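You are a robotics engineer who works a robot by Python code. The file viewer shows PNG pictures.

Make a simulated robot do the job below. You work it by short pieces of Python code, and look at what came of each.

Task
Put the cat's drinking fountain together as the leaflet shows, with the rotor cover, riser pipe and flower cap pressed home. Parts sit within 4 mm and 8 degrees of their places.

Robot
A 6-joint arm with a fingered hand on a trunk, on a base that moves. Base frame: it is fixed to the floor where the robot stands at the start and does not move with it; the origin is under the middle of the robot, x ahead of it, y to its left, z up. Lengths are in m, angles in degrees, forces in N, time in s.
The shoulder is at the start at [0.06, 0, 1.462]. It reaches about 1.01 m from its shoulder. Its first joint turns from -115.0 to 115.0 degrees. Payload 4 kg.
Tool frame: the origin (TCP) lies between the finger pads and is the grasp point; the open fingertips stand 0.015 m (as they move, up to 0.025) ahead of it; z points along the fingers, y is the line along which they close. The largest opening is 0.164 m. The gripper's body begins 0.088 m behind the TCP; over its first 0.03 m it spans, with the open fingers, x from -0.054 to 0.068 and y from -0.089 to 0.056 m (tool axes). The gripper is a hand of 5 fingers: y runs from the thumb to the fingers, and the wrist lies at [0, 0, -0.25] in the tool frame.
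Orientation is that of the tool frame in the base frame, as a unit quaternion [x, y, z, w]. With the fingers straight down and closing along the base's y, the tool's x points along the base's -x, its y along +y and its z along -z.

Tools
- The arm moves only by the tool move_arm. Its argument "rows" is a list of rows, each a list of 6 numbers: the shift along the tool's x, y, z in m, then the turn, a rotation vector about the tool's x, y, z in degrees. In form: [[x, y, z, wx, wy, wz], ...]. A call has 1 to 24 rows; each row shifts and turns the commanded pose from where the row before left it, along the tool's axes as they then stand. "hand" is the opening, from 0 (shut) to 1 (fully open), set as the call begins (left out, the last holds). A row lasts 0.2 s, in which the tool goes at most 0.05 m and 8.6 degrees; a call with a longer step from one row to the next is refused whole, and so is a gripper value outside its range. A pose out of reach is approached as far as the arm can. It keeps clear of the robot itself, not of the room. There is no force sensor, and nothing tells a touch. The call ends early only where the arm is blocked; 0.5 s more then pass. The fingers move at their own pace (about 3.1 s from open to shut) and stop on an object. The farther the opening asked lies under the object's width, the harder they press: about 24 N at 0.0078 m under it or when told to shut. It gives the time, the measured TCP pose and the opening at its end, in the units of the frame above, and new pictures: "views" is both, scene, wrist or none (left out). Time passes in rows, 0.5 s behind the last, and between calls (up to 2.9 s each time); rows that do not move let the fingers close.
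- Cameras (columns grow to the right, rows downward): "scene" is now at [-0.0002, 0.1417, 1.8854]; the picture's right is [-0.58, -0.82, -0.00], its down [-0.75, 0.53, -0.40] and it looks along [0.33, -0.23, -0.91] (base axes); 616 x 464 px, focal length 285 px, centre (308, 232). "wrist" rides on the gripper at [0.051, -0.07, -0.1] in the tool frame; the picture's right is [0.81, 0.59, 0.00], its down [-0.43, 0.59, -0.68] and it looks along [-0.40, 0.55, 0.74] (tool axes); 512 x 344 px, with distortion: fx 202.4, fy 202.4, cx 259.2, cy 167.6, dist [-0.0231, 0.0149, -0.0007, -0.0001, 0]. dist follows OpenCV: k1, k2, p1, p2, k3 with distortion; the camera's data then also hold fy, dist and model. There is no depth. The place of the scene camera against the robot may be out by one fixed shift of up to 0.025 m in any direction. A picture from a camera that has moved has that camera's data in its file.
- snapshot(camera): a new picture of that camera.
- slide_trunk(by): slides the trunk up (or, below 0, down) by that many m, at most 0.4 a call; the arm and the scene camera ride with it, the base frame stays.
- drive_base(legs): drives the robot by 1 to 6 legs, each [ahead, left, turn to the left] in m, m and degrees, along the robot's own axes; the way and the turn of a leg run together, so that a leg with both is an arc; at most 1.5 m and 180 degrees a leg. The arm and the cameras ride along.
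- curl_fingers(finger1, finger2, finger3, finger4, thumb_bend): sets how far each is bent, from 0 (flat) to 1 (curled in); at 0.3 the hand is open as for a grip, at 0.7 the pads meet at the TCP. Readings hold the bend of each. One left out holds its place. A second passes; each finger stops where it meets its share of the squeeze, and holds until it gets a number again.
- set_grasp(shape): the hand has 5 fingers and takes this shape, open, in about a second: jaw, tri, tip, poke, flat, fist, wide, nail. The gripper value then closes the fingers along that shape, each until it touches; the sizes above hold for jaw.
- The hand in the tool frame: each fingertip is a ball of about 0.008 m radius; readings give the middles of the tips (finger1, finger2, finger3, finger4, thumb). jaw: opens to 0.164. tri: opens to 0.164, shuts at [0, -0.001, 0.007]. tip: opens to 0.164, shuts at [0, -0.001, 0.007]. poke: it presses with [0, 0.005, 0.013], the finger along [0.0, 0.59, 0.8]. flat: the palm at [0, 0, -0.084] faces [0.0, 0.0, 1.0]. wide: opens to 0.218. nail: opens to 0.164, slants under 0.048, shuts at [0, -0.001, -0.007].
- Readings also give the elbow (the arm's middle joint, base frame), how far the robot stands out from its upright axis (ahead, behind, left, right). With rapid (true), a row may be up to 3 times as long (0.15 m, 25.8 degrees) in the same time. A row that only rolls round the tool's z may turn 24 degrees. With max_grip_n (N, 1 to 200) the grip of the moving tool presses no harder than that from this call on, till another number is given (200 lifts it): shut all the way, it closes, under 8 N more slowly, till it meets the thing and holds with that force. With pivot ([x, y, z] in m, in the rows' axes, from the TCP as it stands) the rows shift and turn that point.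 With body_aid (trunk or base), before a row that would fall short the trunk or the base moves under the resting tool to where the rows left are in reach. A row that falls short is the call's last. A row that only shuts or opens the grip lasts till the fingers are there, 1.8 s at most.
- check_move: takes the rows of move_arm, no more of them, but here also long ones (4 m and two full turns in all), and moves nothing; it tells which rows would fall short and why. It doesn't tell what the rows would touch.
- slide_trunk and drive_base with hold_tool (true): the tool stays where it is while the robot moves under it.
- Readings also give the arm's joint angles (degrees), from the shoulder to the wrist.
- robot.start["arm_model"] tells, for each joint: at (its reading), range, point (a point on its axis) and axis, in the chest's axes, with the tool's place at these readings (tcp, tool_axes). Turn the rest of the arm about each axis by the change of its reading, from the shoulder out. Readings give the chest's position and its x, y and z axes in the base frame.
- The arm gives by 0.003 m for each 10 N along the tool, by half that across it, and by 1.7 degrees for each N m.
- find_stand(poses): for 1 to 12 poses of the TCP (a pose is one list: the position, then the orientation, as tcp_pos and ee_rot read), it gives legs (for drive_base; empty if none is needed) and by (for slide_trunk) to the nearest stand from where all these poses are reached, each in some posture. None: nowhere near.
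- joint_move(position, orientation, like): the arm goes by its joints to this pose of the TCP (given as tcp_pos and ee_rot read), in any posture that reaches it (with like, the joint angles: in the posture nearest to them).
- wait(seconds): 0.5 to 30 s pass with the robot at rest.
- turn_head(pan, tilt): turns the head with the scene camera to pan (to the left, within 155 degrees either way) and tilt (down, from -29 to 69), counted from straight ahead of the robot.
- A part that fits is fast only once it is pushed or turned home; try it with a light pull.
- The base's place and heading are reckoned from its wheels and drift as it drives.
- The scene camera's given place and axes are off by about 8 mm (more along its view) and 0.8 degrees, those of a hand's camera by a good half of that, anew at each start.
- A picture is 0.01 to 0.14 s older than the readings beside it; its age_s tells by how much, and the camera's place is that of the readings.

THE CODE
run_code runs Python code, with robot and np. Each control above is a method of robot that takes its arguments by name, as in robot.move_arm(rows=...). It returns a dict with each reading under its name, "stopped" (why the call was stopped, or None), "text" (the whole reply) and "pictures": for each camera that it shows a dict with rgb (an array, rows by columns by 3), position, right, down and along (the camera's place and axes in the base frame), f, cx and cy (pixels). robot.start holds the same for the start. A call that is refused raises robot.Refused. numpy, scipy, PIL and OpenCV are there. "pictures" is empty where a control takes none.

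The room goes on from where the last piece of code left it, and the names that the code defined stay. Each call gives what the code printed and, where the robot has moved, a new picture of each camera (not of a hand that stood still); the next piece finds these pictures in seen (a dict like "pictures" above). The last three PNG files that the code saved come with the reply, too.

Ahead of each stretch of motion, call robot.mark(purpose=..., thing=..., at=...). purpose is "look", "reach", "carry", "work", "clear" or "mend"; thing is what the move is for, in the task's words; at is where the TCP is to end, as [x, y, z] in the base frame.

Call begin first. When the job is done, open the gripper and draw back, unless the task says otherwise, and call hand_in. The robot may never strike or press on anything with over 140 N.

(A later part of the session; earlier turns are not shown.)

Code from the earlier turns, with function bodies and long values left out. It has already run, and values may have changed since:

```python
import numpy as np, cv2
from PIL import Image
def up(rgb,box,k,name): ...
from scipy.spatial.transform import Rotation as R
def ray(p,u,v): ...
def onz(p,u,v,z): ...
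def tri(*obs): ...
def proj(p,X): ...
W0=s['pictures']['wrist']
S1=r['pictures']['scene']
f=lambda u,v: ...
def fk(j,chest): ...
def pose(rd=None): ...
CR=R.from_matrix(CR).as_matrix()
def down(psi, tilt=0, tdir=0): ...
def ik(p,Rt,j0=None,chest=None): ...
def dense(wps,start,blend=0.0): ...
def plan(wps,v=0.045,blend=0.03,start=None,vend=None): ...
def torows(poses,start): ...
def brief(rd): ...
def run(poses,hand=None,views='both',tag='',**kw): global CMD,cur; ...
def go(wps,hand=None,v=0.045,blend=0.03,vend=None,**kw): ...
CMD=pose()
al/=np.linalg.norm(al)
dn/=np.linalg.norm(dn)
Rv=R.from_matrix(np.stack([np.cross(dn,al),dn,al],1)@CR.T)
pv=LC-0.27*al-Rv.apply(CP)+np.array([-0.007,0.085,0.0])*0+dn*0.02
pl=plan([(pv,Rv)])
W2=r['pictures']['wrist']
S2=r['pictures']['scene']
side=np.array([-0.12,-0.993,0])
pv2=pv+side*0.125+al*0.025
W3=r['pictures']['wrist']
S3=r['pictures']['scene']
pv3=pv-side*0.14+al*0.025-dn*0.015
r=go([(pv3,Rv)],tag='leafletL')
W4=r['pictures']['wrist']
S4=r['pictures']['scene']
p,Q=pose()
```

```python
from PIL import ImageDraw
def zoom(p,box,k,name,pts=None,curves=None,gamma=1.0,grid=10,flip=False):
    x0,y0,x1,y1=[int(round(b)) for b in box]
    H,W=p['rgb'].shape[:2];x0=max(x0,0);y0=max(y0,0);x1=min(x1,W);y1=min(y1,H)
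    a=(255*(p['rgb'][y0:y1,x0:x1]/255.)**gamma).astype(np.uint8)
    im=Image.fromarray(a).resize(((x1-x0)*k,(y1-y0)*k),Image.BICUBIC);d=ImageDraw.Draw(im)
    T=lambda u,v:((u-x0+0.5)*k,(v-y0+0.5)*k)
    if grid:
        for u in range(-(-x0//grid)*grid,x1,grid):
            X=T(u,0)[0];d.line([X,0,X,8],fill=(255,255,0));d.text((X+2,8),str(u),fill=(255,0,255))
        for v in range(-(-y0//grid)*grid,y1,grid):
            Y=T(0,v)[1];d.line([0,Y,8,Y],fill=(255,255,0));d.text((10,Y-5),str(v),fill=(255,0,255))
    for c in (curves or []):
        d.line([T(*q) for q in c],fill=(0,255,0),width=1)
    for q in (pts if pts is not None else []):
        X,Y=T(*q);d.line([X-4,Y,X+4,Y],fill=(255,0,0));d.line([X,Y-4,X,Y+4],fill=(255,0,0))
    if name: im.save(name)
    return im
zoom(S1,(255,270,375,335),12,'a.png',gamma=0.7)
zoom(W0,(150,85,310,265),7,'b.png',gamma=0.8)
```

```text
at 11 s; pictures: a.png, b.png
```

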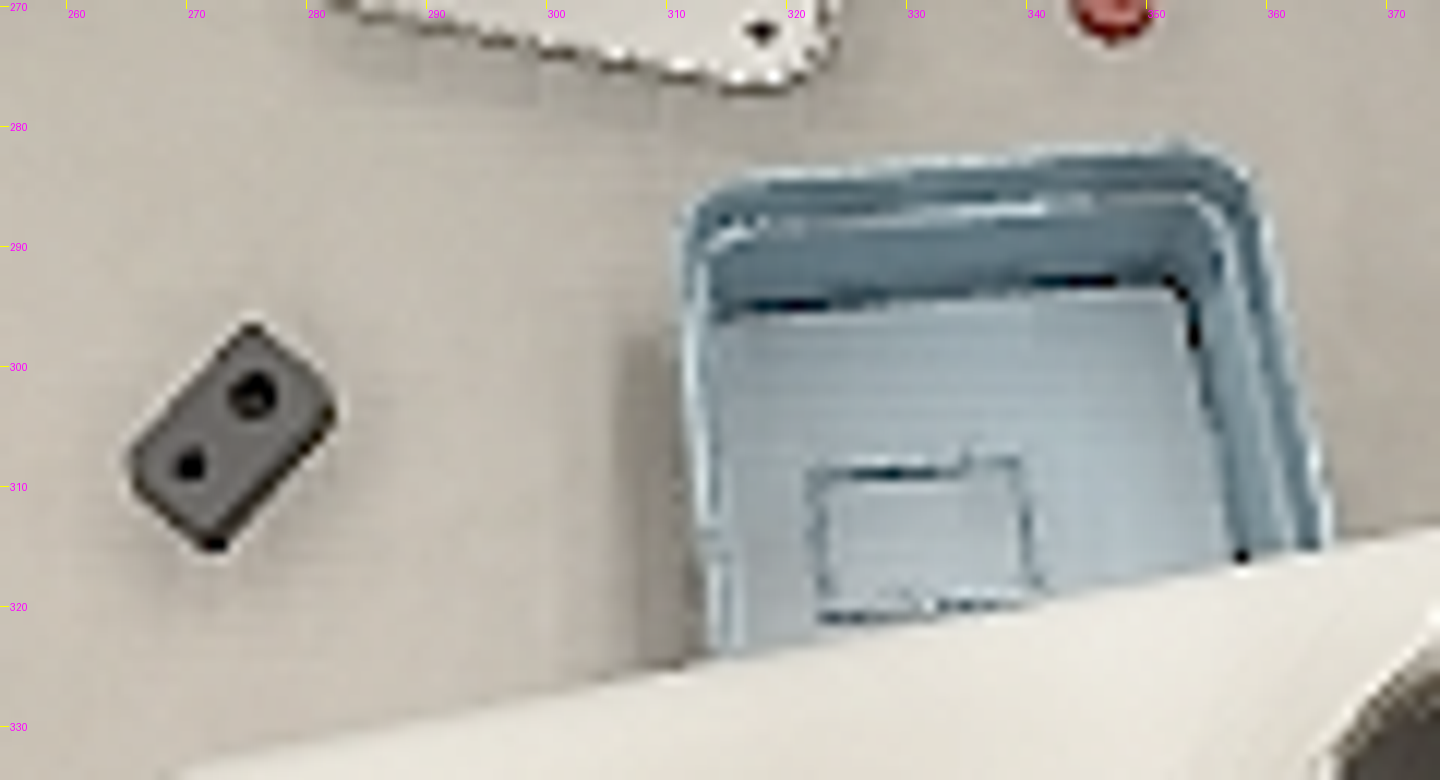

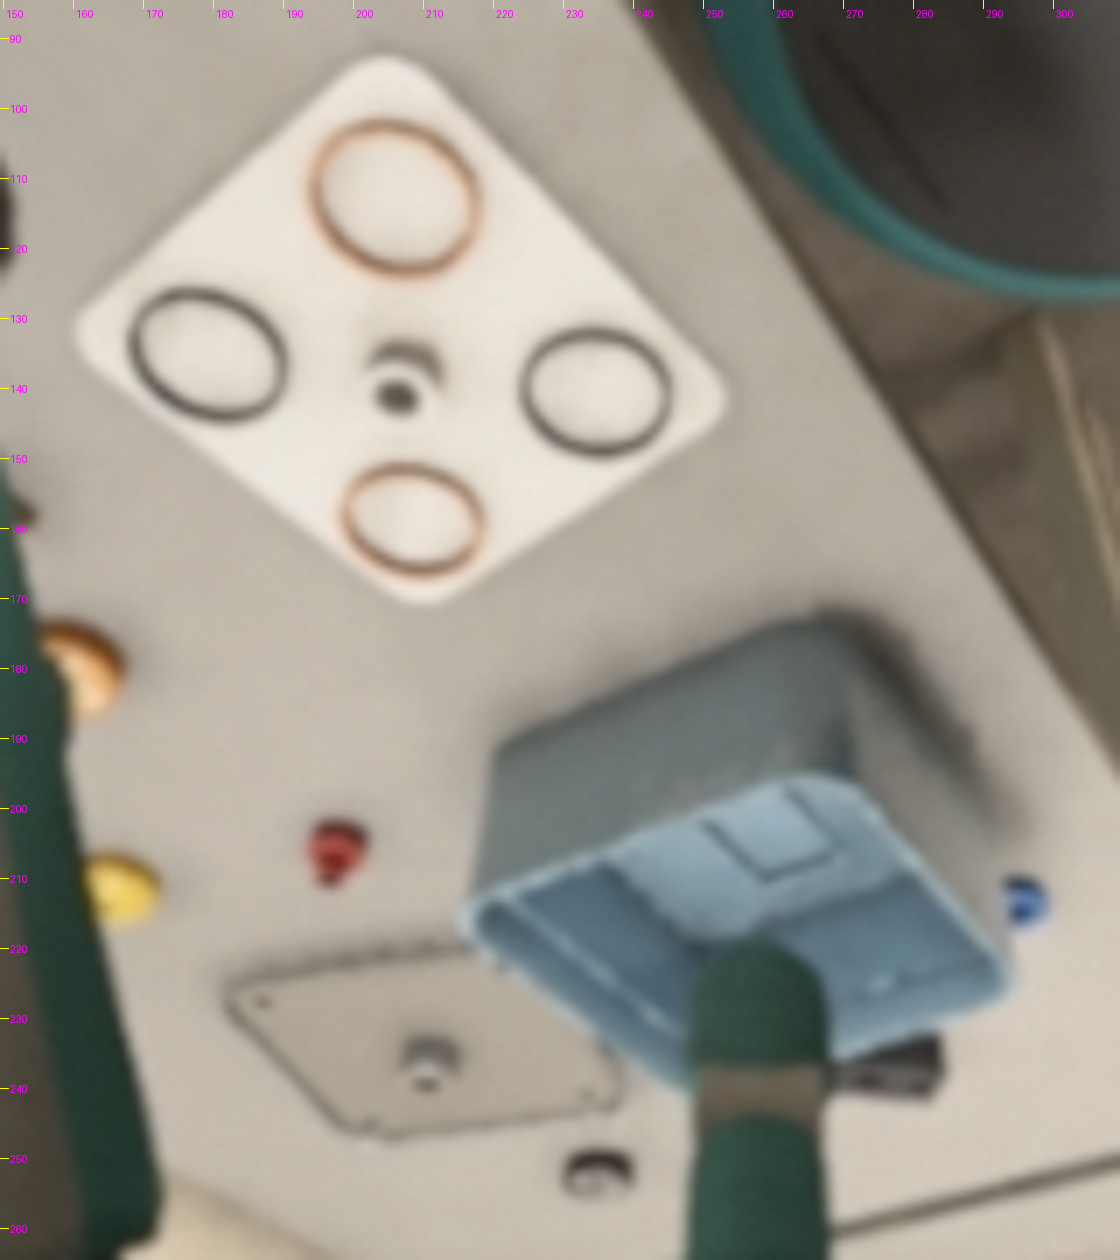

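```python
g=lambda X,Y:(255+X/12,270+Y/12)
hd=lambda d:np.degrees(np.arctan2(d[1],d[0]))
big=onz(S1,*g(253,394),0.81);sm=onz(S1,*g(190,467),0.81);print(big,sm,hd(big-sm),np.linalg.norm(big-sm))
c=[onz(S1,*g(*q),0.81) for q in[(252,322),(337,392),(212,535),(124,461)]];print(np.array(c),hd(c[0]-c[3]),hd(c[1]-c[2]),np.linalg.norm(c[0]-c[3]),np.linalg.norm(c[0]-c[1]))
c=[onz(S1,*g(*q),0.785) for q in[(815,476),(1017,458),(1038,598),(824,617)]];print(np.array(c),np.mean(c,0),hd(c[0]-c[1]),hd(c[3]-c[2]),np.linalg.norm(c[0]-c[1]),np.linalg.norm(c[0]-c[3]))
g0=lambda X,Y:(150+X/7-.5,85+Y/7-.5)
print('seat corner',tri((S1,*g(815,476)),(W0,*g0(767,880))), tri((S1,*g(824,617)),(W0,*g0(835,852))))
for z in(0.77,0.78,0.79):
    print(z,'tray',[onz(W0,*g0(*q),z) for q in[(395,197),(207,355),(595,392),(413,519)]],'blue',onz(W0,*g0(1022,900),z))
zoom(W2,(420,0,512,130),8,'a.png');zoom(W4,(290,0,480,130),7,'b.png')
for psi in(-50,-86,-122,-158):
    print(psi,ik([0.43,0.225,0.81],down(psi),[0,50,0,100,0,30,-90-psi]),ik([0.36,0.015,0.81],down(psi+134),[0,50,0,100,0,30,-90-psi-134]))
```

```text
[0.4344 0.2174 0.81  ] [0.4148 0.2388 0.81  ] -47.51443210006427 0.029093620298026045
[[0.4577 0.2151 0.81  ]
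 [0.4305 0.1918 0.81  ]
 [0.3926 0.2344 0.81  ]
 [0.4201 0.2584 0.81  ]] -49.08354682883251 -48.38697433547683 0.057383493147407795 0.035807485308872955
[[ 0.3874  0.0492  0.785 ]
 [ 0.382  -0.0141  0.785 ]
 [ 0.3381 -0.01    0.785 ]
 [ 0.3439  0.0555  0.785 ]] [0.3628 0.0202 0.785 ] 85.1442275470158 85.00450562007889 0.06352319747947169 0.043952395680592594
seat corner (array([0.3707, 0.0553, 0.7956]), [0.0131, 0.0131]) (array([0.3311, 0.0598, 0.7926]), [0.0105, 0.0105])
0.77 tray [array([ 0.2534, -0.2932,  0.77  ]), array([ 0.3525, -0.2901,  0.77  ]), array([ 0.251 , -0.1951,  0.77  ]), array([ 0.3483, -0.1921,  0.77  ])] blue [0.2806 0.1765 0.77  ]
0.78 tray [array([ 0.2482, -0.2956,  0.78  ]), array([ 0.345 , -0.2926,  0.78  ]), array([ 0.2459, -0.1998,  0.78  ]), array([ 0.3409, -0.1968,  0.78  ])] blue [0.2748 0.1632 0.78  ]
0.79 tray [array([ 0.243 , -0.2981,  0.79  ]), array([ 0.3375, -0.2952,  0.79  ]), array([ 0.2407, -0.2045,  0.79  ]), array([ 0.3335, -0.2016,  0.79  ])] blue [0.2689 0.1499 0.79  ]
-50 (array([-31.4,  71.8,   0. , 101.8,   0.3,   6.3,  -8.8]), 0.0) (array([  -2.8,   70.9,    0. ,  121.4,   -0.2,  -12.3, -171. ]), 0.0)
-86 (array([-31.4,  71.8,   0. , 101.8,   0.2,   6.3,  27.2]), 0.0) (array([  -2.8,   70.9,    0. ,  121.4,   -0.2,  -12.3, -135. ]), 0.0)
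-122 (array([-31.4,  71.8,   0. , 101.8,   0.2,   6.3,  63.2]), 0.0) (array([ -2.8,  70.9,   0. , 121.4,  -0.2, -12.3, -99. ]), 0.0)
-158 (array([-31.4,  71.8,   0. , 101.8,   0.2,   6.3,  99.2]), 0.0) (array([ -2.8,  70.9,   0. , 121.4,  -0.2, -12.3, -63. ]), 0.0)
at 11 s; pictures: a.png, b.png
```

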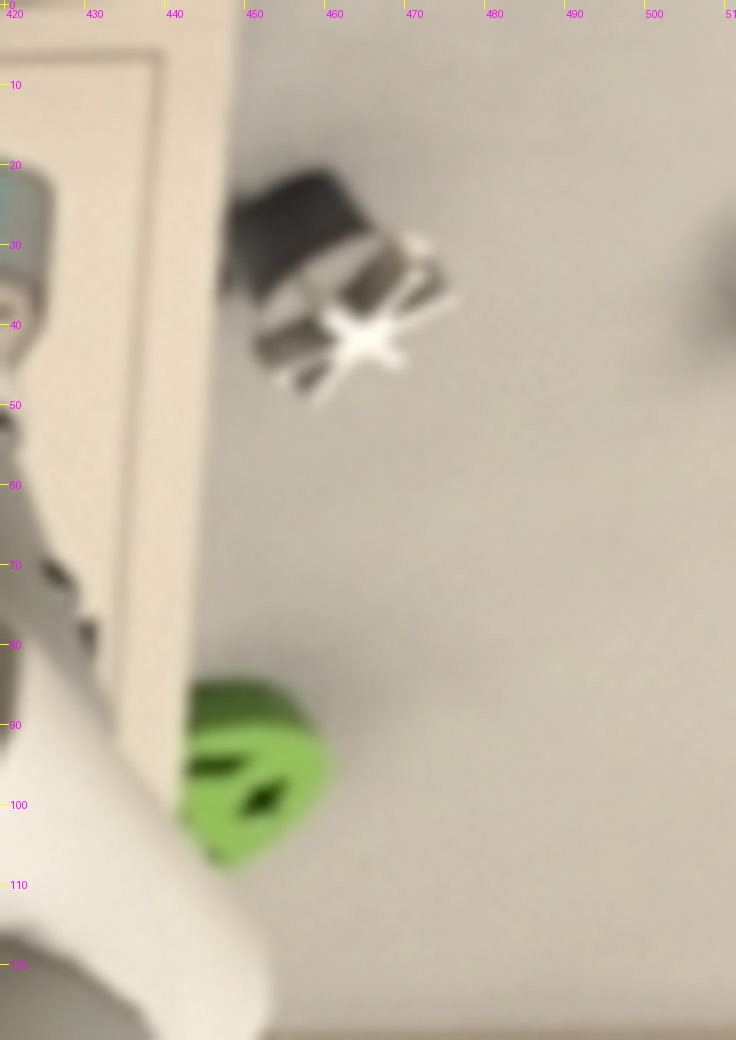

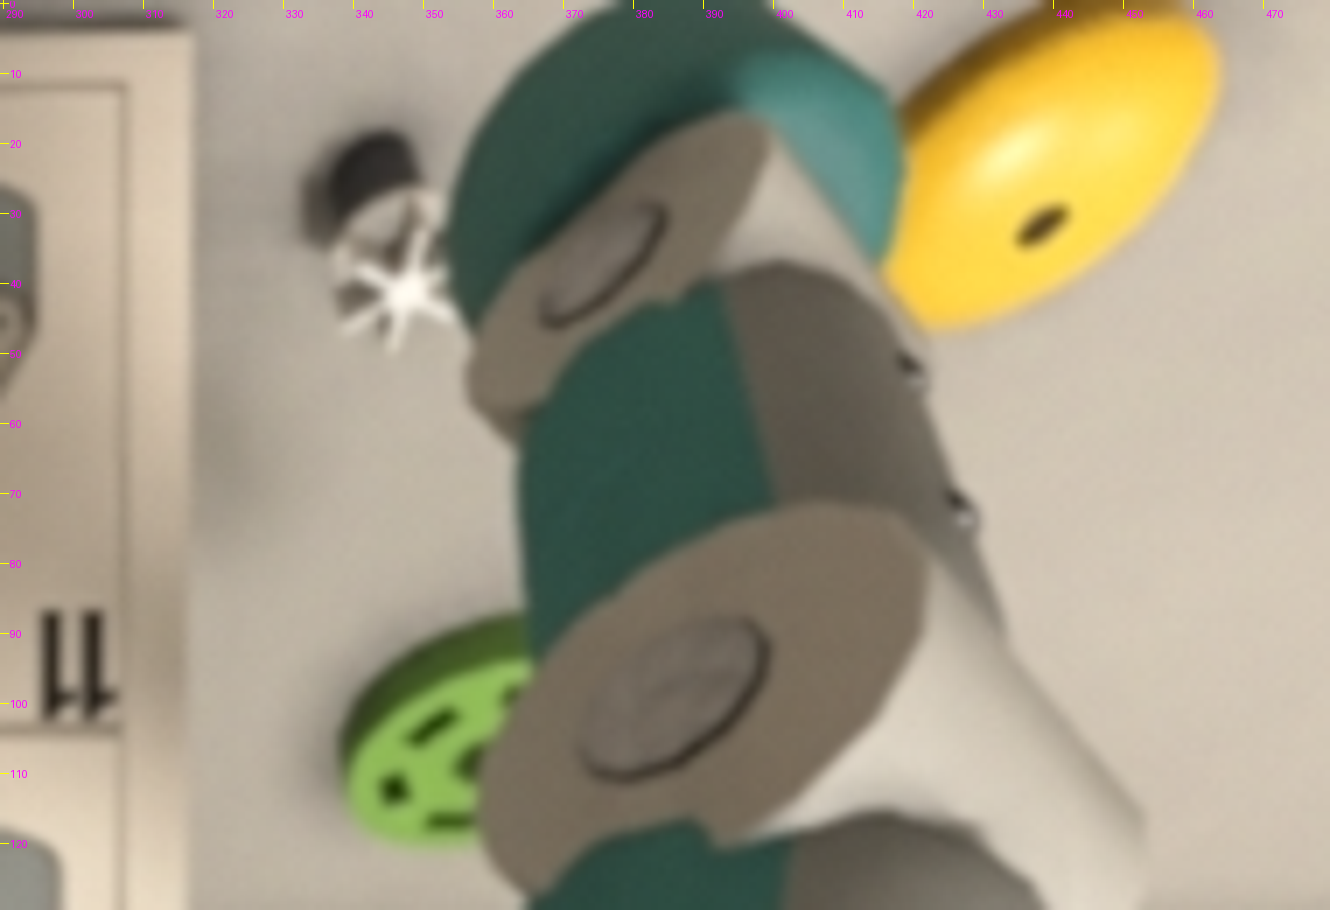

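```python
print('rotor',tri((W2,465,42),(W4,348,41.5)), 'leaf corner',tri((W2,439.5,6.3),(W4,307.5,11.8)))
T={'seat':([0.35,0.02,0.80],85),'rotorwell':([0.35,0.035,0.83],-90),'flower':([0.35,0.0,0.93],-90),'pipehigh':([0.35,0.0,1.03],-90),'pump':([0.42,0.225,0.79],-49),'hub':([0.745,-0.16,0.785],-90),'hubup':([0.745,-0.16,0.86],-90),'dark':([0.64,0.245,0.785],-90),'petal6':([0.44,-0.64,0.80],-185),'pipe':([0.32,-0.6,0.88],-90),'pipeup':([0.32,-0.6,0.98],-90),'blue':([0.275,0.17,0.785],-90),'tray':([0.29,-0.245,0.79],-90)}
for ch in([0,-0.09,1.385],[0,-0.09,1.30],[0,-0.09,1.25]):
    print(ch)
    for n,(p,psi) in T.items():
        j1=-hd(np.array(p[:2])-[0.06,ch[1]])
        print('  ',n,ik(p,down(psi),[j1,60,0,100,0,20,-90-j1-psi],ch))
```

```text
rotor (array([ 0.5895, -0.2298,  0.8298]), [0.0003, 0.0003]) leaf corner (array([ 0.5607, -0.2708,  0.8157]), [0.004, 0.004])
[0, -0.09, 1.385]
   seat (array([ -20.7,   72.5,    0. ,  118.5,   -0.2,  -11. , -154.2]), 0.0)
   rotorwell (array([-23.2,  67.3,   0. , 121.8,  -0.2,  -9.1,  23.4]), 0.0)
   flower (array([-17.1,  49.2,   0. , 134.8,  -0.5,  -4.1,  17.6]), 0.0)
   pipehigh (array([-17.1,  29.2,   0. , 142.5,   0.2,   8.3,  16.9]), 0.0)
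   pump (array([-41.2,  77. ,   0. ,  90.5,   0.1,  12.4,   0. ]), 0.0)
   hub (array([  5.9, 110.8,   0. ,  11.8,   0. ,  56.3,  -5.9]), 0.0091)
   hubup (array([ 5.9, 91.5,  0. , 38. ,  0.1, 50.5, -5.9]), 0.0)
   dark (array([-30. , 103.7,   0. ,  26.1,   0. ,  50.2,  30. ]), 0.0)
   petal6 (array([55.4, 99.2,  0. , 32.7,  0. , 48.1, 39.6]), 0.0)
   pipe (array([ 63. ,  70.5,   0. ,  80.9,   0.1,  28.6, -63.1]), 0.0)
   pipeup (array([ 63.1,  57. ,   0. ,  89.5,   0.1,  33.6, -63.1]), 0.0)
   blue (array([-50.4,  74.7,   0. , 112.8,  -0.1,  -7.5,  50.5]), 0.0)
   tray (array([ 34.1,  74.9,   0. , 121. ,  -0.2, -15.9, -34. ]), 0.0)
[0, -0.09, 1.3]
   seat (array([ -20.6,   57.7,    0. ,  129.2,   -0.3,   -6.8, -154.1]), 0.0)
   rotorwell (array([-23.2,  52.1,   0. , 131.6,  -0.5,  -3.7,  23.7]), 0.0)
   flower (array([-17.1,  32.2,   0. , 141.6,   0.3,   6.1,  16.8]), 0.0)
   pipehigh (array([-17.1,  11.8,   0. , 145.4,   0.1,  22.8,  17. ]), 0.0)
   pump (array([-41.1,  64. ,   0. , 100.8,   0.1,  15.2,   0.1]), 0.0)
   hub (array([ 5.9, 89.5,  0. , 40.4,  0.1, 50.1, -5.9]), 0.0)
   hubup (array([ 5.9, 77.4,  0. , 52.3,  0.1, 50.2, -5.9]), 0.0)
   dark (array([-30. ,  85. ,   0. ,  49.8,   0. ,  45.2,  29.9]), 0.0)
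   petal6 (array([55.4, 82.6,  0. , 52.2,  0. , 45.2, 39.6]), 0.0)
   pipe (array([ 63. ,  58.9,   0. ,  88.5,   0.1,  32.7, -63.1]), 0.0)
   pipeup (array([ 63.1,  46.6,   0. ,  93.3,   0. ,  40.1, -63.1]), 0.0)
   blue (array([-50.4,  60.3,   0. , 123.7,  -0.2,  -4. ,  50.6]), 0.0)
   tray (array([ 34.1,  59.9,   0. , 132.3,  -0.2, -12.2, -33.9]), 0.0)
[0, -0.09, 1.25]
   seat (array([ -20.6,   48.3,    0. ,  134.3,   -0.7,   -2.7, -153.6]), 0.0)
   rotorwell (array([-23.2,  42.6,   0. , 136.1,   1.5,   1.2,  21.7]), 0.0)
   flower (array([-17.1,  21.9,   0. , 144.1,   0.1,  13.9,  17. ]), 0.0)
   pipehigh (array([-17.1,   2.5,   0. , 145.2,   0.1,  32.3,  17. ]), 0.0)
   pump (array([-41.1,  56.5,   0. , 105.5,   0.1,  18. ,   0.1]), 0.0)
   hub (array([ 5.9, 81.1,  0. , 49.1,  0.1, 49.8, -5.9]), 0.0)
   hubup (array([ 5.9, 70.9,  0. , 57.2,  0.1, 51.9, -5.9]), 0.0)
   dark (array([-30. ,  77.3,   0. ,  57. ,   0. ,  45.6,  29.9]), 0.0)
   petal6 (array([55.4, 75.3,  0. , 58.7,  0. , 46. , 39.6]), 0.0)
   pipe (array([ 63.1,  52.6,   0. ,  91.4,   0. ,  36. , -63.1]), 0.0)
   pipeup (array([ 63.1,  41.2,   0. ,  94.2,   0. ,  44.6, -63.1]), 0.0)
   blue (array([-50.4,  51.5,   0. , 128.9,  -2.1,  -0.4,  52.5]), 0.0)
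   tray (array([ 34.1,  50.3,   0. , 137.8,  -0.3,  -8.2, -33.9]), 0.0)
at 11 s; pictures: none, as the robot has not moved
```

```python
Wn=robot.snapshot(camera='wrist')['pictures']['wrist']
print(W2['age_s'],W3['age_s'],W4['age_s'],Wn['position'],W4['position'],np.abs(Wn['rgb'].astype(int)-W4['rgb']).mean())
for W in(W2,W3,W4): print(W['position'],W['right'],W['down'],W['along'])
ims=[zoom(W2,(160,0,460,290),3,None,grid=20),zoom(W4,(20,0,330,310),3,None,grid=20)]
im=Image.new('RGB',(1830,930));im.paste(ims[0],(0,0));im.paste(ims[1],(900,0));im.save('a.png')
print(np.abs(S1['rgb'][175:250,375:395].astype(int)-S4['rgb'][175:250,375:395]).mean())
```

```text
0.028 0.034 0.044 [ 0.4529 -0.303   1.0333] [ 0.4529 -0.303   1.0333] 4.720737191133721
[ 0.42   -0.4408  1.0553] [ 0.1204  0.9927 -0.0031] [ 0.4321 -0.0497  0.9005] [ 0.8937 -0.1098 -0.4351]
[ 0.4268 -0.568   1.0448] [ 0.1174  0.9931 -0.0013] [ 0.4308 -0.0498  0.9011] [ 0.8948 -0.1064 -0.4336]
[ 0.4529 -0.303   1.0333] [ 0.1198  0.9928 -0.0034] [ 0.4334 -0.0492  0.8999] [ 0.8932 -0.1093 -0.4362]
28.839555555555556
at 11 s; pictures: a.png
```

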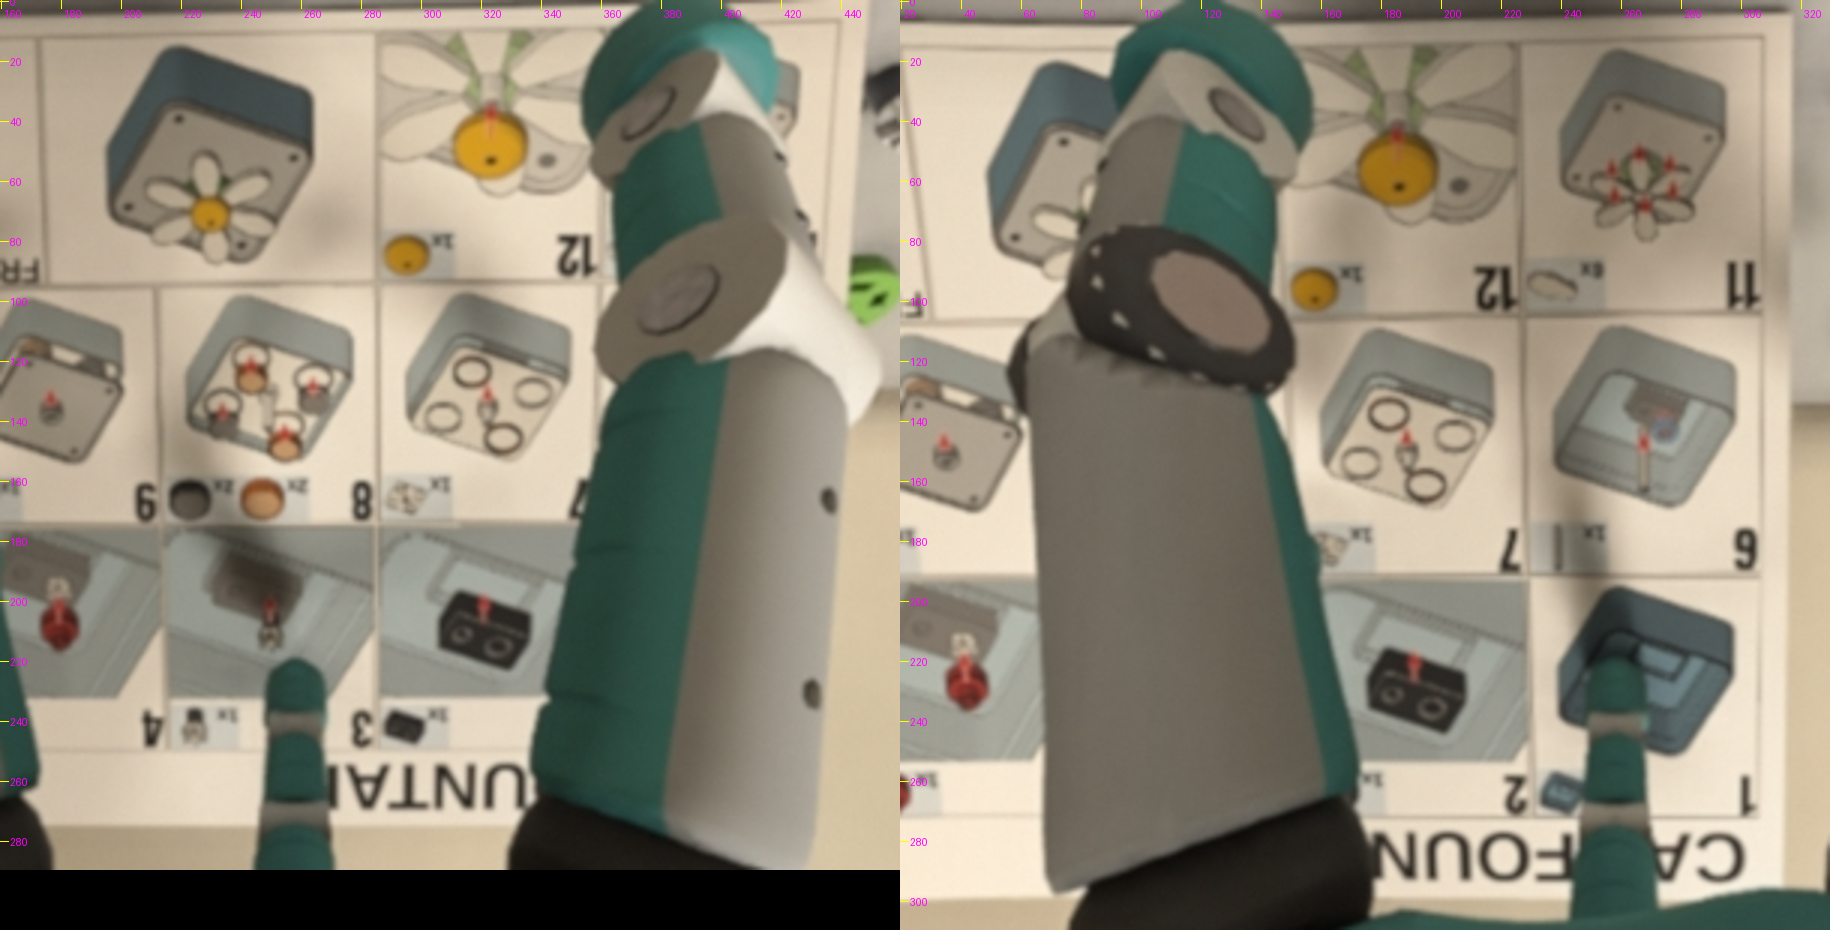

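```python
def mask_w():
    m=np.zeros((344,512),np.uint8);m[5:215,178:340]=255;m[215:270,178:243]=255;m[215:270,274:330]=255;m[5:300,0:52]=255;m[5:300,460:]=255;return m
def track(A,B,pts,guess,w=10):
    a=cv2.cvtColor(A['rgb'],cv2.COLOR_RGB2GRAY);b=cv2.cvtColor(B['rgb'],cv2.COLOR_RGB2GRAY);out=[]
    for (u,v),(gu,gv) in zip(pts,guess):
        best=None
        for sc in(1.0,1.05,1.1,1.15):
            M=np.array([[1/(4*sc),0,u-w/sc],[0,1/(4*sc),v-w/sc]]);t=cv2.warpAffine(a,M,(8*w+1,8*w+1),flags=cv2.INTER_CUBIC|cv2.WARP_INVERSE_MAP)
            M=np.array([[1/4,0,gu-w-5],[0,1/4,gv-w-5]]);im=cv2.warpAffine(b,M,(8*w+41,8*w+41),flags=cv2.INTER_CUBIC|cv2.WARP_INVERSE_MAP)
            c=cv2.matchTemplate(im,t,cv2.TM_CCOEFF_NORMED);_,mx,_,l=cv2.minMaxLoc(c)
            if best is None or mx>best[0]: best=(mx,gu-5+l[0]/4,gv-5+l[1]/4)
        out.append(best)
    return out
A=[(323,53),(326,216),(322,136),(177,136),(179,208),(202,68)];B=[(186,62),(197.7,235.7),(188.5,150),(35,151),(42,227),(58,79)]
for a,b in zip(A,track(W2,W4,A,B)): print(a,b,tri((W2,*a),(W4,*b[1:])))
A=[(177,136),(179,208),(230,71),(323,53),(313,210)];B=[(290,133),(291,212),(352,62),(461,39),(443,215)]
for a,b in zip(A,track(W2,W3,A,B)): print(a,b,tri((W2,*a),(W3,*b[1:])))
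ims=[zoom(S,(365,165,505,260),4,None,grid=20) for S in(S1,S2,S3,S4)]
im=Image.new('RGB',(1120,760))
for i,x in enumerate(ims): im.paste(x,(560*(i%2),380*(i//2)))
im.save('a.png')
```

```text
(323, 53) (0.9863329529762268, 185.75, 61.75) (array([ 0.5717, -0.3905,  0.8524]), [0.0041, 0.0041])
(326, 216) (0.9935048818588257, 197.7, 236.45) (array([ 0.6616, -0.3924,  1.0055]), [0.0014, 0.0014])
(322, 136) (0.9748618006706238, 188.5, 151.0) (array([ 0.6154, -0.3943,  0.9284]), [0.003, 0.003])
(177, 136) (0.9707913398742676, 35.25, 150.75) (array([ 0.6044, -0.5596,  0.9231]), [0.0034, 0.0034])
(179, 208) (0.991815984249115, 41.25, 227.5) (array([ 0.6481, -0.5661,  0.9955]), [0.002, 0.002])
(202, 68) (0.9843395352363586, 57.5, 77.75) (array([ 0.5677, -0.523 ,  0.8612]), [0.0041, 0.0041])
(177, 136) (0.8926041126251221, 290.75, 133.75) (array([ 0.5977, -0.5564,  0.9249]), [0.0009, 0.0009])
(179, 208) (0.9837280511856079, 290.0, 213.75) (array([ 0.6377, -0.5609,  0.9967]), [0.0005, 0.0005])
(230, 71) (0.5853299498558044, 352.5, 61.0) (array([ 0.5698, -0.4921,  0.8627]), [0.0008, 0.0008])
(323, 53) (0.9811532497406006, 459.25, 39.0) (array([ 0.5712, -0.3894,  0.8467]), [0.0004, 0.0004])
(313, 210) (0.8951033353805542, 443.25, 217.25) (array([ 0.6497, -0.4083,  1.001 ]), [0.0014, 0.0014])
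at 11 s; pictures: a.png
```

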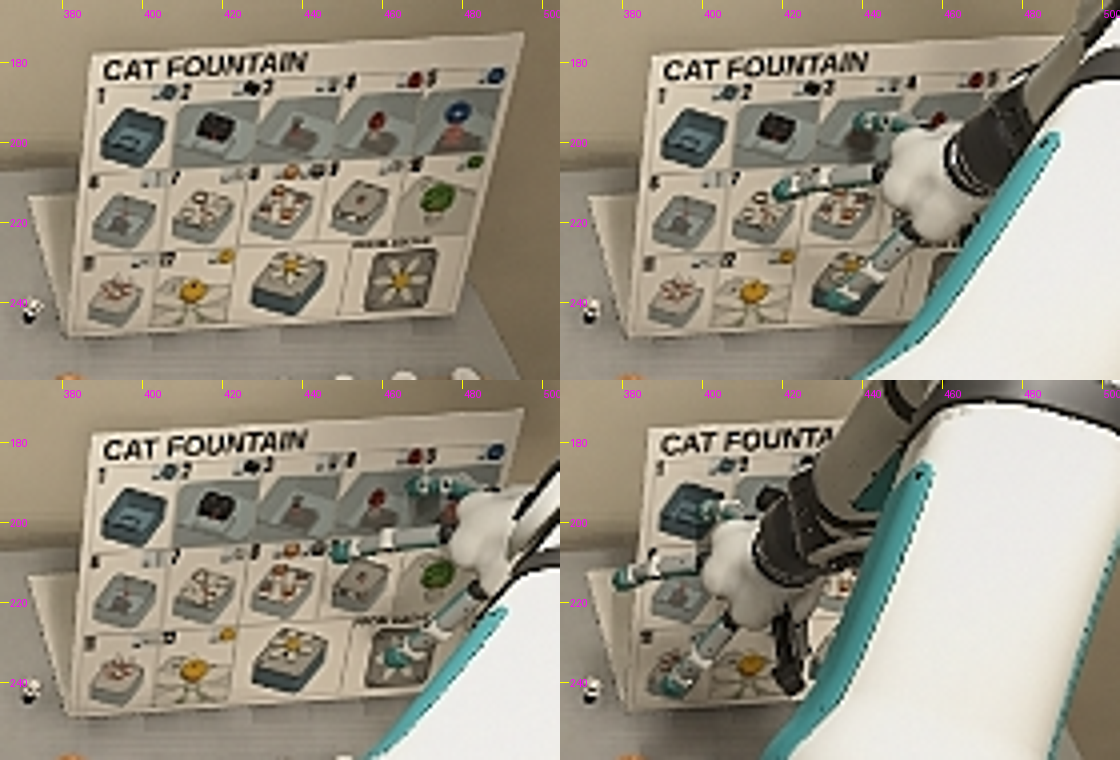

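```python
robot.mark(purpose="reach",thing="pump body",at=[0.40,0.205,0.945])
r=go([([0.50,-0.30,1.0],Rv),([0.44,-0.05,1.04],down(-52)),([0.40,0.295,1.03],down(-49))],hand=0.55,blend=0.06,tag='pre-drive')
W5=r['pictures']['wrist'];S5=r['pictures']['scene']
print(r['fingertips'],r['bend'])
```

```text
t 15.1 tcp [0.3998 0.2963 1.0315] err mm [-0.2  1.3  1.5] rot err [-0.1 -0.2 -0. ] w 0.0896 j [-41.0, 38.4, 0.0, 117.9, 0.0, 23.4, 0.0] chest z 1.3847 stopped None
[[0.05, -0.0165, 0.0067], [0.0305, 0.043, 0.0071], [-0.0309, 0.0413, 0.0053], [-0.0502, -0.0163, 0.0066], [0.0004, -0.0535, 0.0072]] [0.48, 0.48, 0.48, 0.48, 0.48]
at 15 s; pictures: scene, wrist
```

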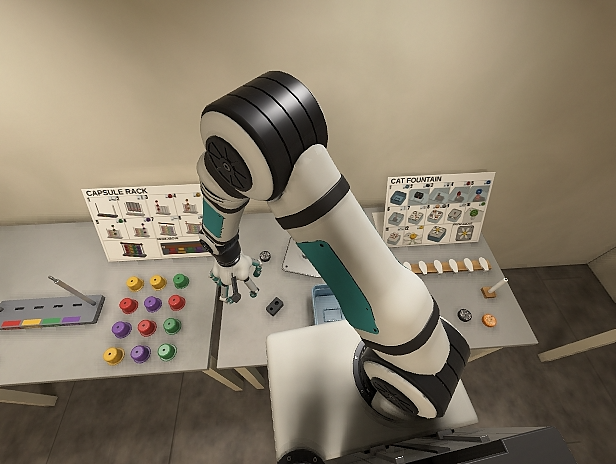

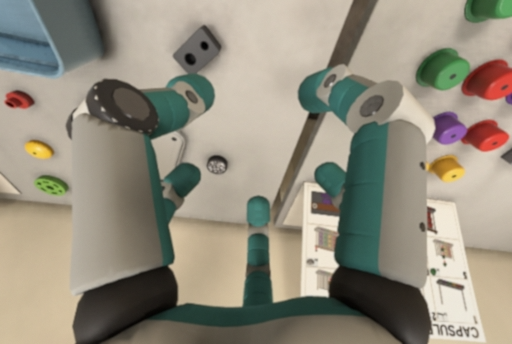

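```python
r=robot.drive_base(legs=[[0,-0.09,0]]);print(r['text'])
r=robot.slide_trunk(by=-0.085);print(r['text']);cur=r
CMD=pose()
W6=robot.snapshot(camera='wrist')['pictures']['wrist'];S6=robot.snapshot(camera='scene')['pictures']['scene']
ims=[zoom(W5,(160,10,240,90),9,None,gamma=.7),zoom(W6,(215,10,295,110),9,None,gamma=.7)]
def cat(ims,name):
    im=Image.new('RGB',(sum(i.width for i in ims),max(i.height for i in ims)));x=0
    for i in ims: im.paste(i,(x,0));x+=i.width
    im.save(name)
cat(ims,'a.png')
```

```text
time: 16.7
tcp_pos: [0.401, 0.205, 1.0317]
ee_rot: [0.416, 0.909, 0.002, 0.001]
width: 0.0896
shape: jaw
bend: [0.48, 0.48, 0.48, 0.48, 0.48]
fingertips: [[0.05, -0.0165, 0.0067], [0.0305, 0.043, 0.0071], [-0.0309, 0.0413, 0.0053], [-0.0502, -0.0163, 0.0066], [0.0004, -0.0535, 0.0072]]
joint angles: [-40.9, 38.5, 0.0, 117.8, 0.0, 23.4, -0.1]
elbow: [0.2475, 0.0732, 1.6334]
trunk travel left (down, up): [-0.913, 0.077]
robot x, y, heading: [0.0003, -0.0929, 0.1]
stands out: [0.486, 0.308, 0.38, 0.308]
chest position: [0.0021, -0.0887, 1.3848]
chest axes: [[1.0, -0.0013, -0.0011], [0.0013, 1.0, -0.0014], [0.0011, 0.0014, 1.0]]
head pan, tilt: [-10.1, 55.1]
time: 18.3
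tcp_pos: [0.4021, 0.2033, 0.9484]
ee_rot: [0.416, 0.909, 0.001, 0.002]
width: 0.0896
shape: jaw
bend: [0.48, 0.48, 0.48, 0.48, 0.48]
fingertips: [[0.05, -0.0165, 0.0067], [0.0305, 0.043, 0.0071], [-0.0309, 0.0413, 0.0053], [-0.0502, -0.0163, 0.0066], [0.0004, -0.0535, 0.0072]]
joint angles: [-40.9, 38.3, 0.0, 117.9, 0.0, 23.6, 0.0]
elbow: [0.2507, 0.0745, 1.5515]
trunk travel left (down, up): [-0.828, 0.162]
robot x, y, heading: [0.0003, -0.0929, 0.1]
stands out: [0.485, 0.308, 0.381, 0.308]
chest position: [0.0007, -0.0881, 1.3004]
chest axes: [[1.0, -0.0012, -0.001], [0.0012, 1.0, -0.002], [0.001, 0.002, 1.0]]
head pan, tilt: [-10.0, 55.1]
at 18 s; pictures: scene, wrist, a.png
```

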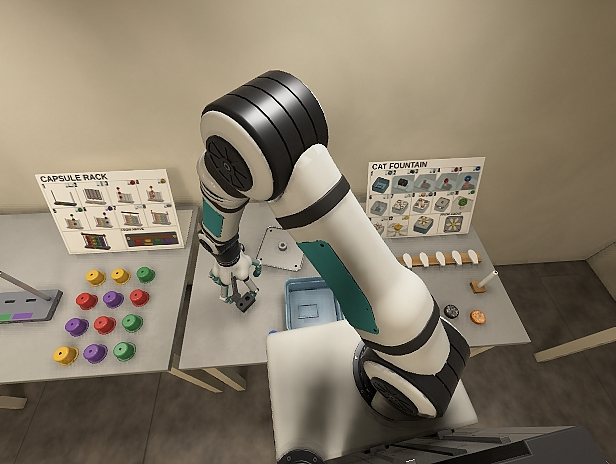

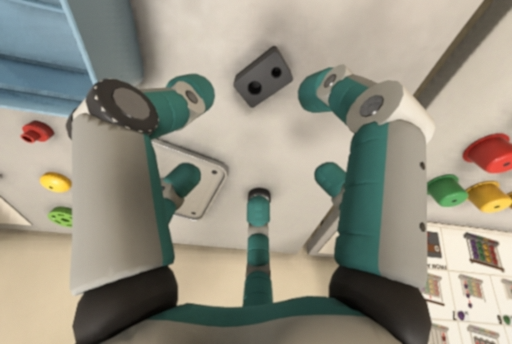

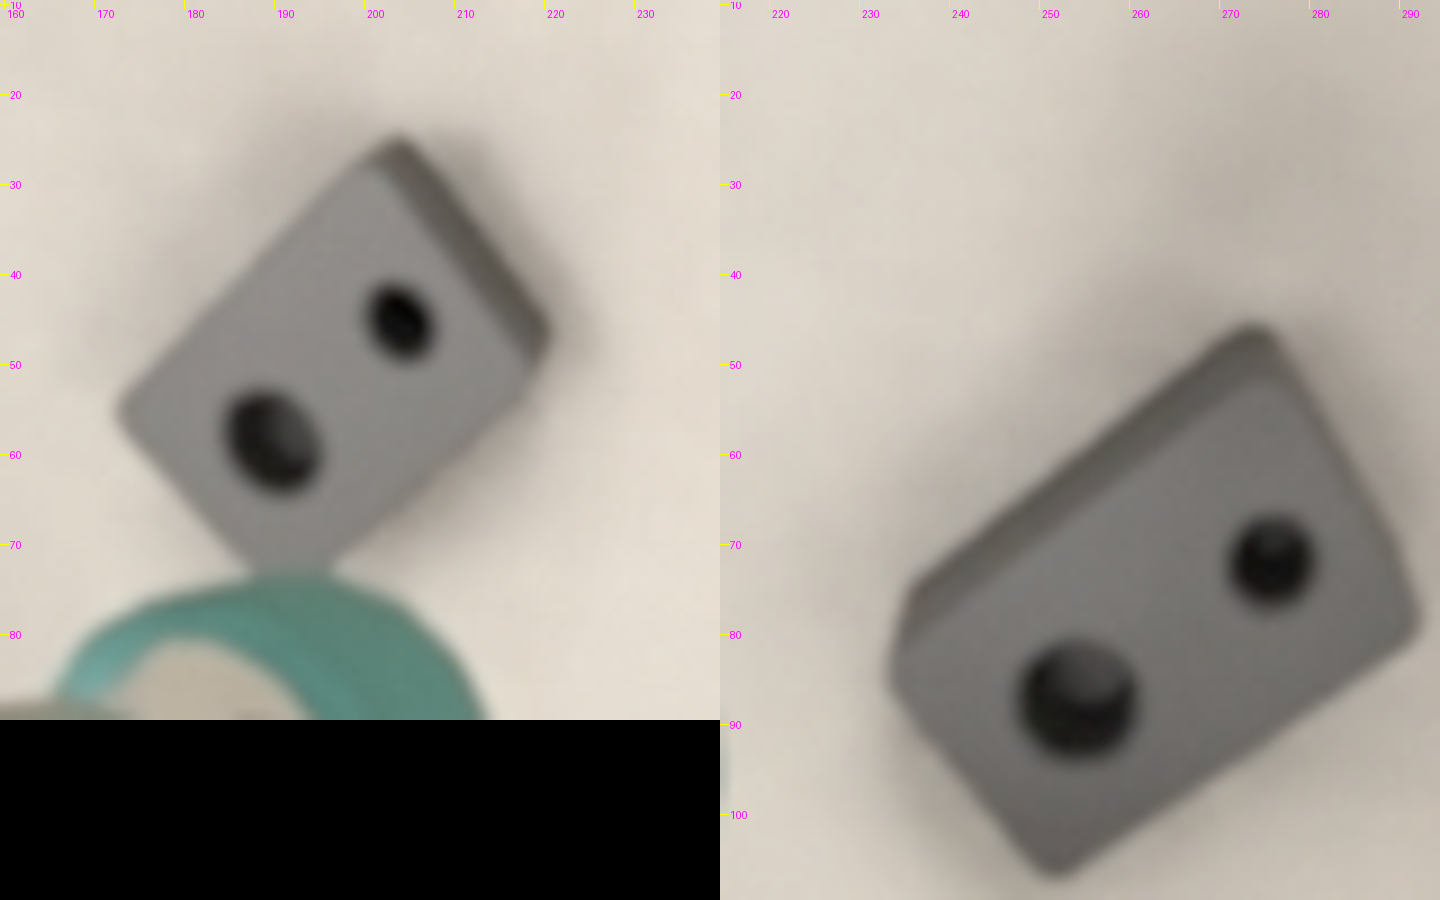

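```python
CP=np.array([0.0515,-0.0712,-0.1013])
def toolcam(W,dt=np.zeros(3),dr=np.zeros(3)):
    M=CR@R.from_rotvec(dr).as_matrix();d=dict(W);d.update(position=CP+dt,right=M[:,0],down=M[:,1],along=M[:,2]);return d
def tips(rad):
    a=np.radians([-18,54,126,198,270]);return np.stack([rad*np.cos(a),rad*np.sin(a),np.full(5,0.007)],1)
def sph(c,rad,o,n=60):
    d=c-o;L=np.linalg.norm(d);d/=L;a=np.cross(d,[0.3,0.5,0.8]);a/=np.linalg.norm(a);b=np.cross(d,a);t=np.linspace(0,2*np.pi,n)
    return c-d*rad*rad/L+rad*np.sqrt(1-(rad/L)**2)*(np.outer(np.cos(t),a)+np.outer(np.sin(t),b))
c=toolcam(W6)
zoom(W6,(150,55,370,240),7,'a.png',curves=[proj(c,sph(t,0.008,CP)) for t in tips(0.0528)],pts=proj(c,tips(0.0528)),gamma=.7)
zoom(W4,(70,0,440,250),4,'b.png',curves=[proj(c,sph(t,0.008,CP)) for t in tips(0.09)],pts=proj(c,tips(0.09)),gamma=.7)
print(tri((W5,204,45),(W6,275.7,71.8)),tri((W5,189.8,58.3),(W6,254.3,87.2)))
```

```text
(array([0.3812, 0.2217, 0.8249]), [0.0, 0.0]) (array([0.3993, 0.2005, 0.8247]), [0.0, 0.0])
at 18 s; pictures: a.png, b.png
```

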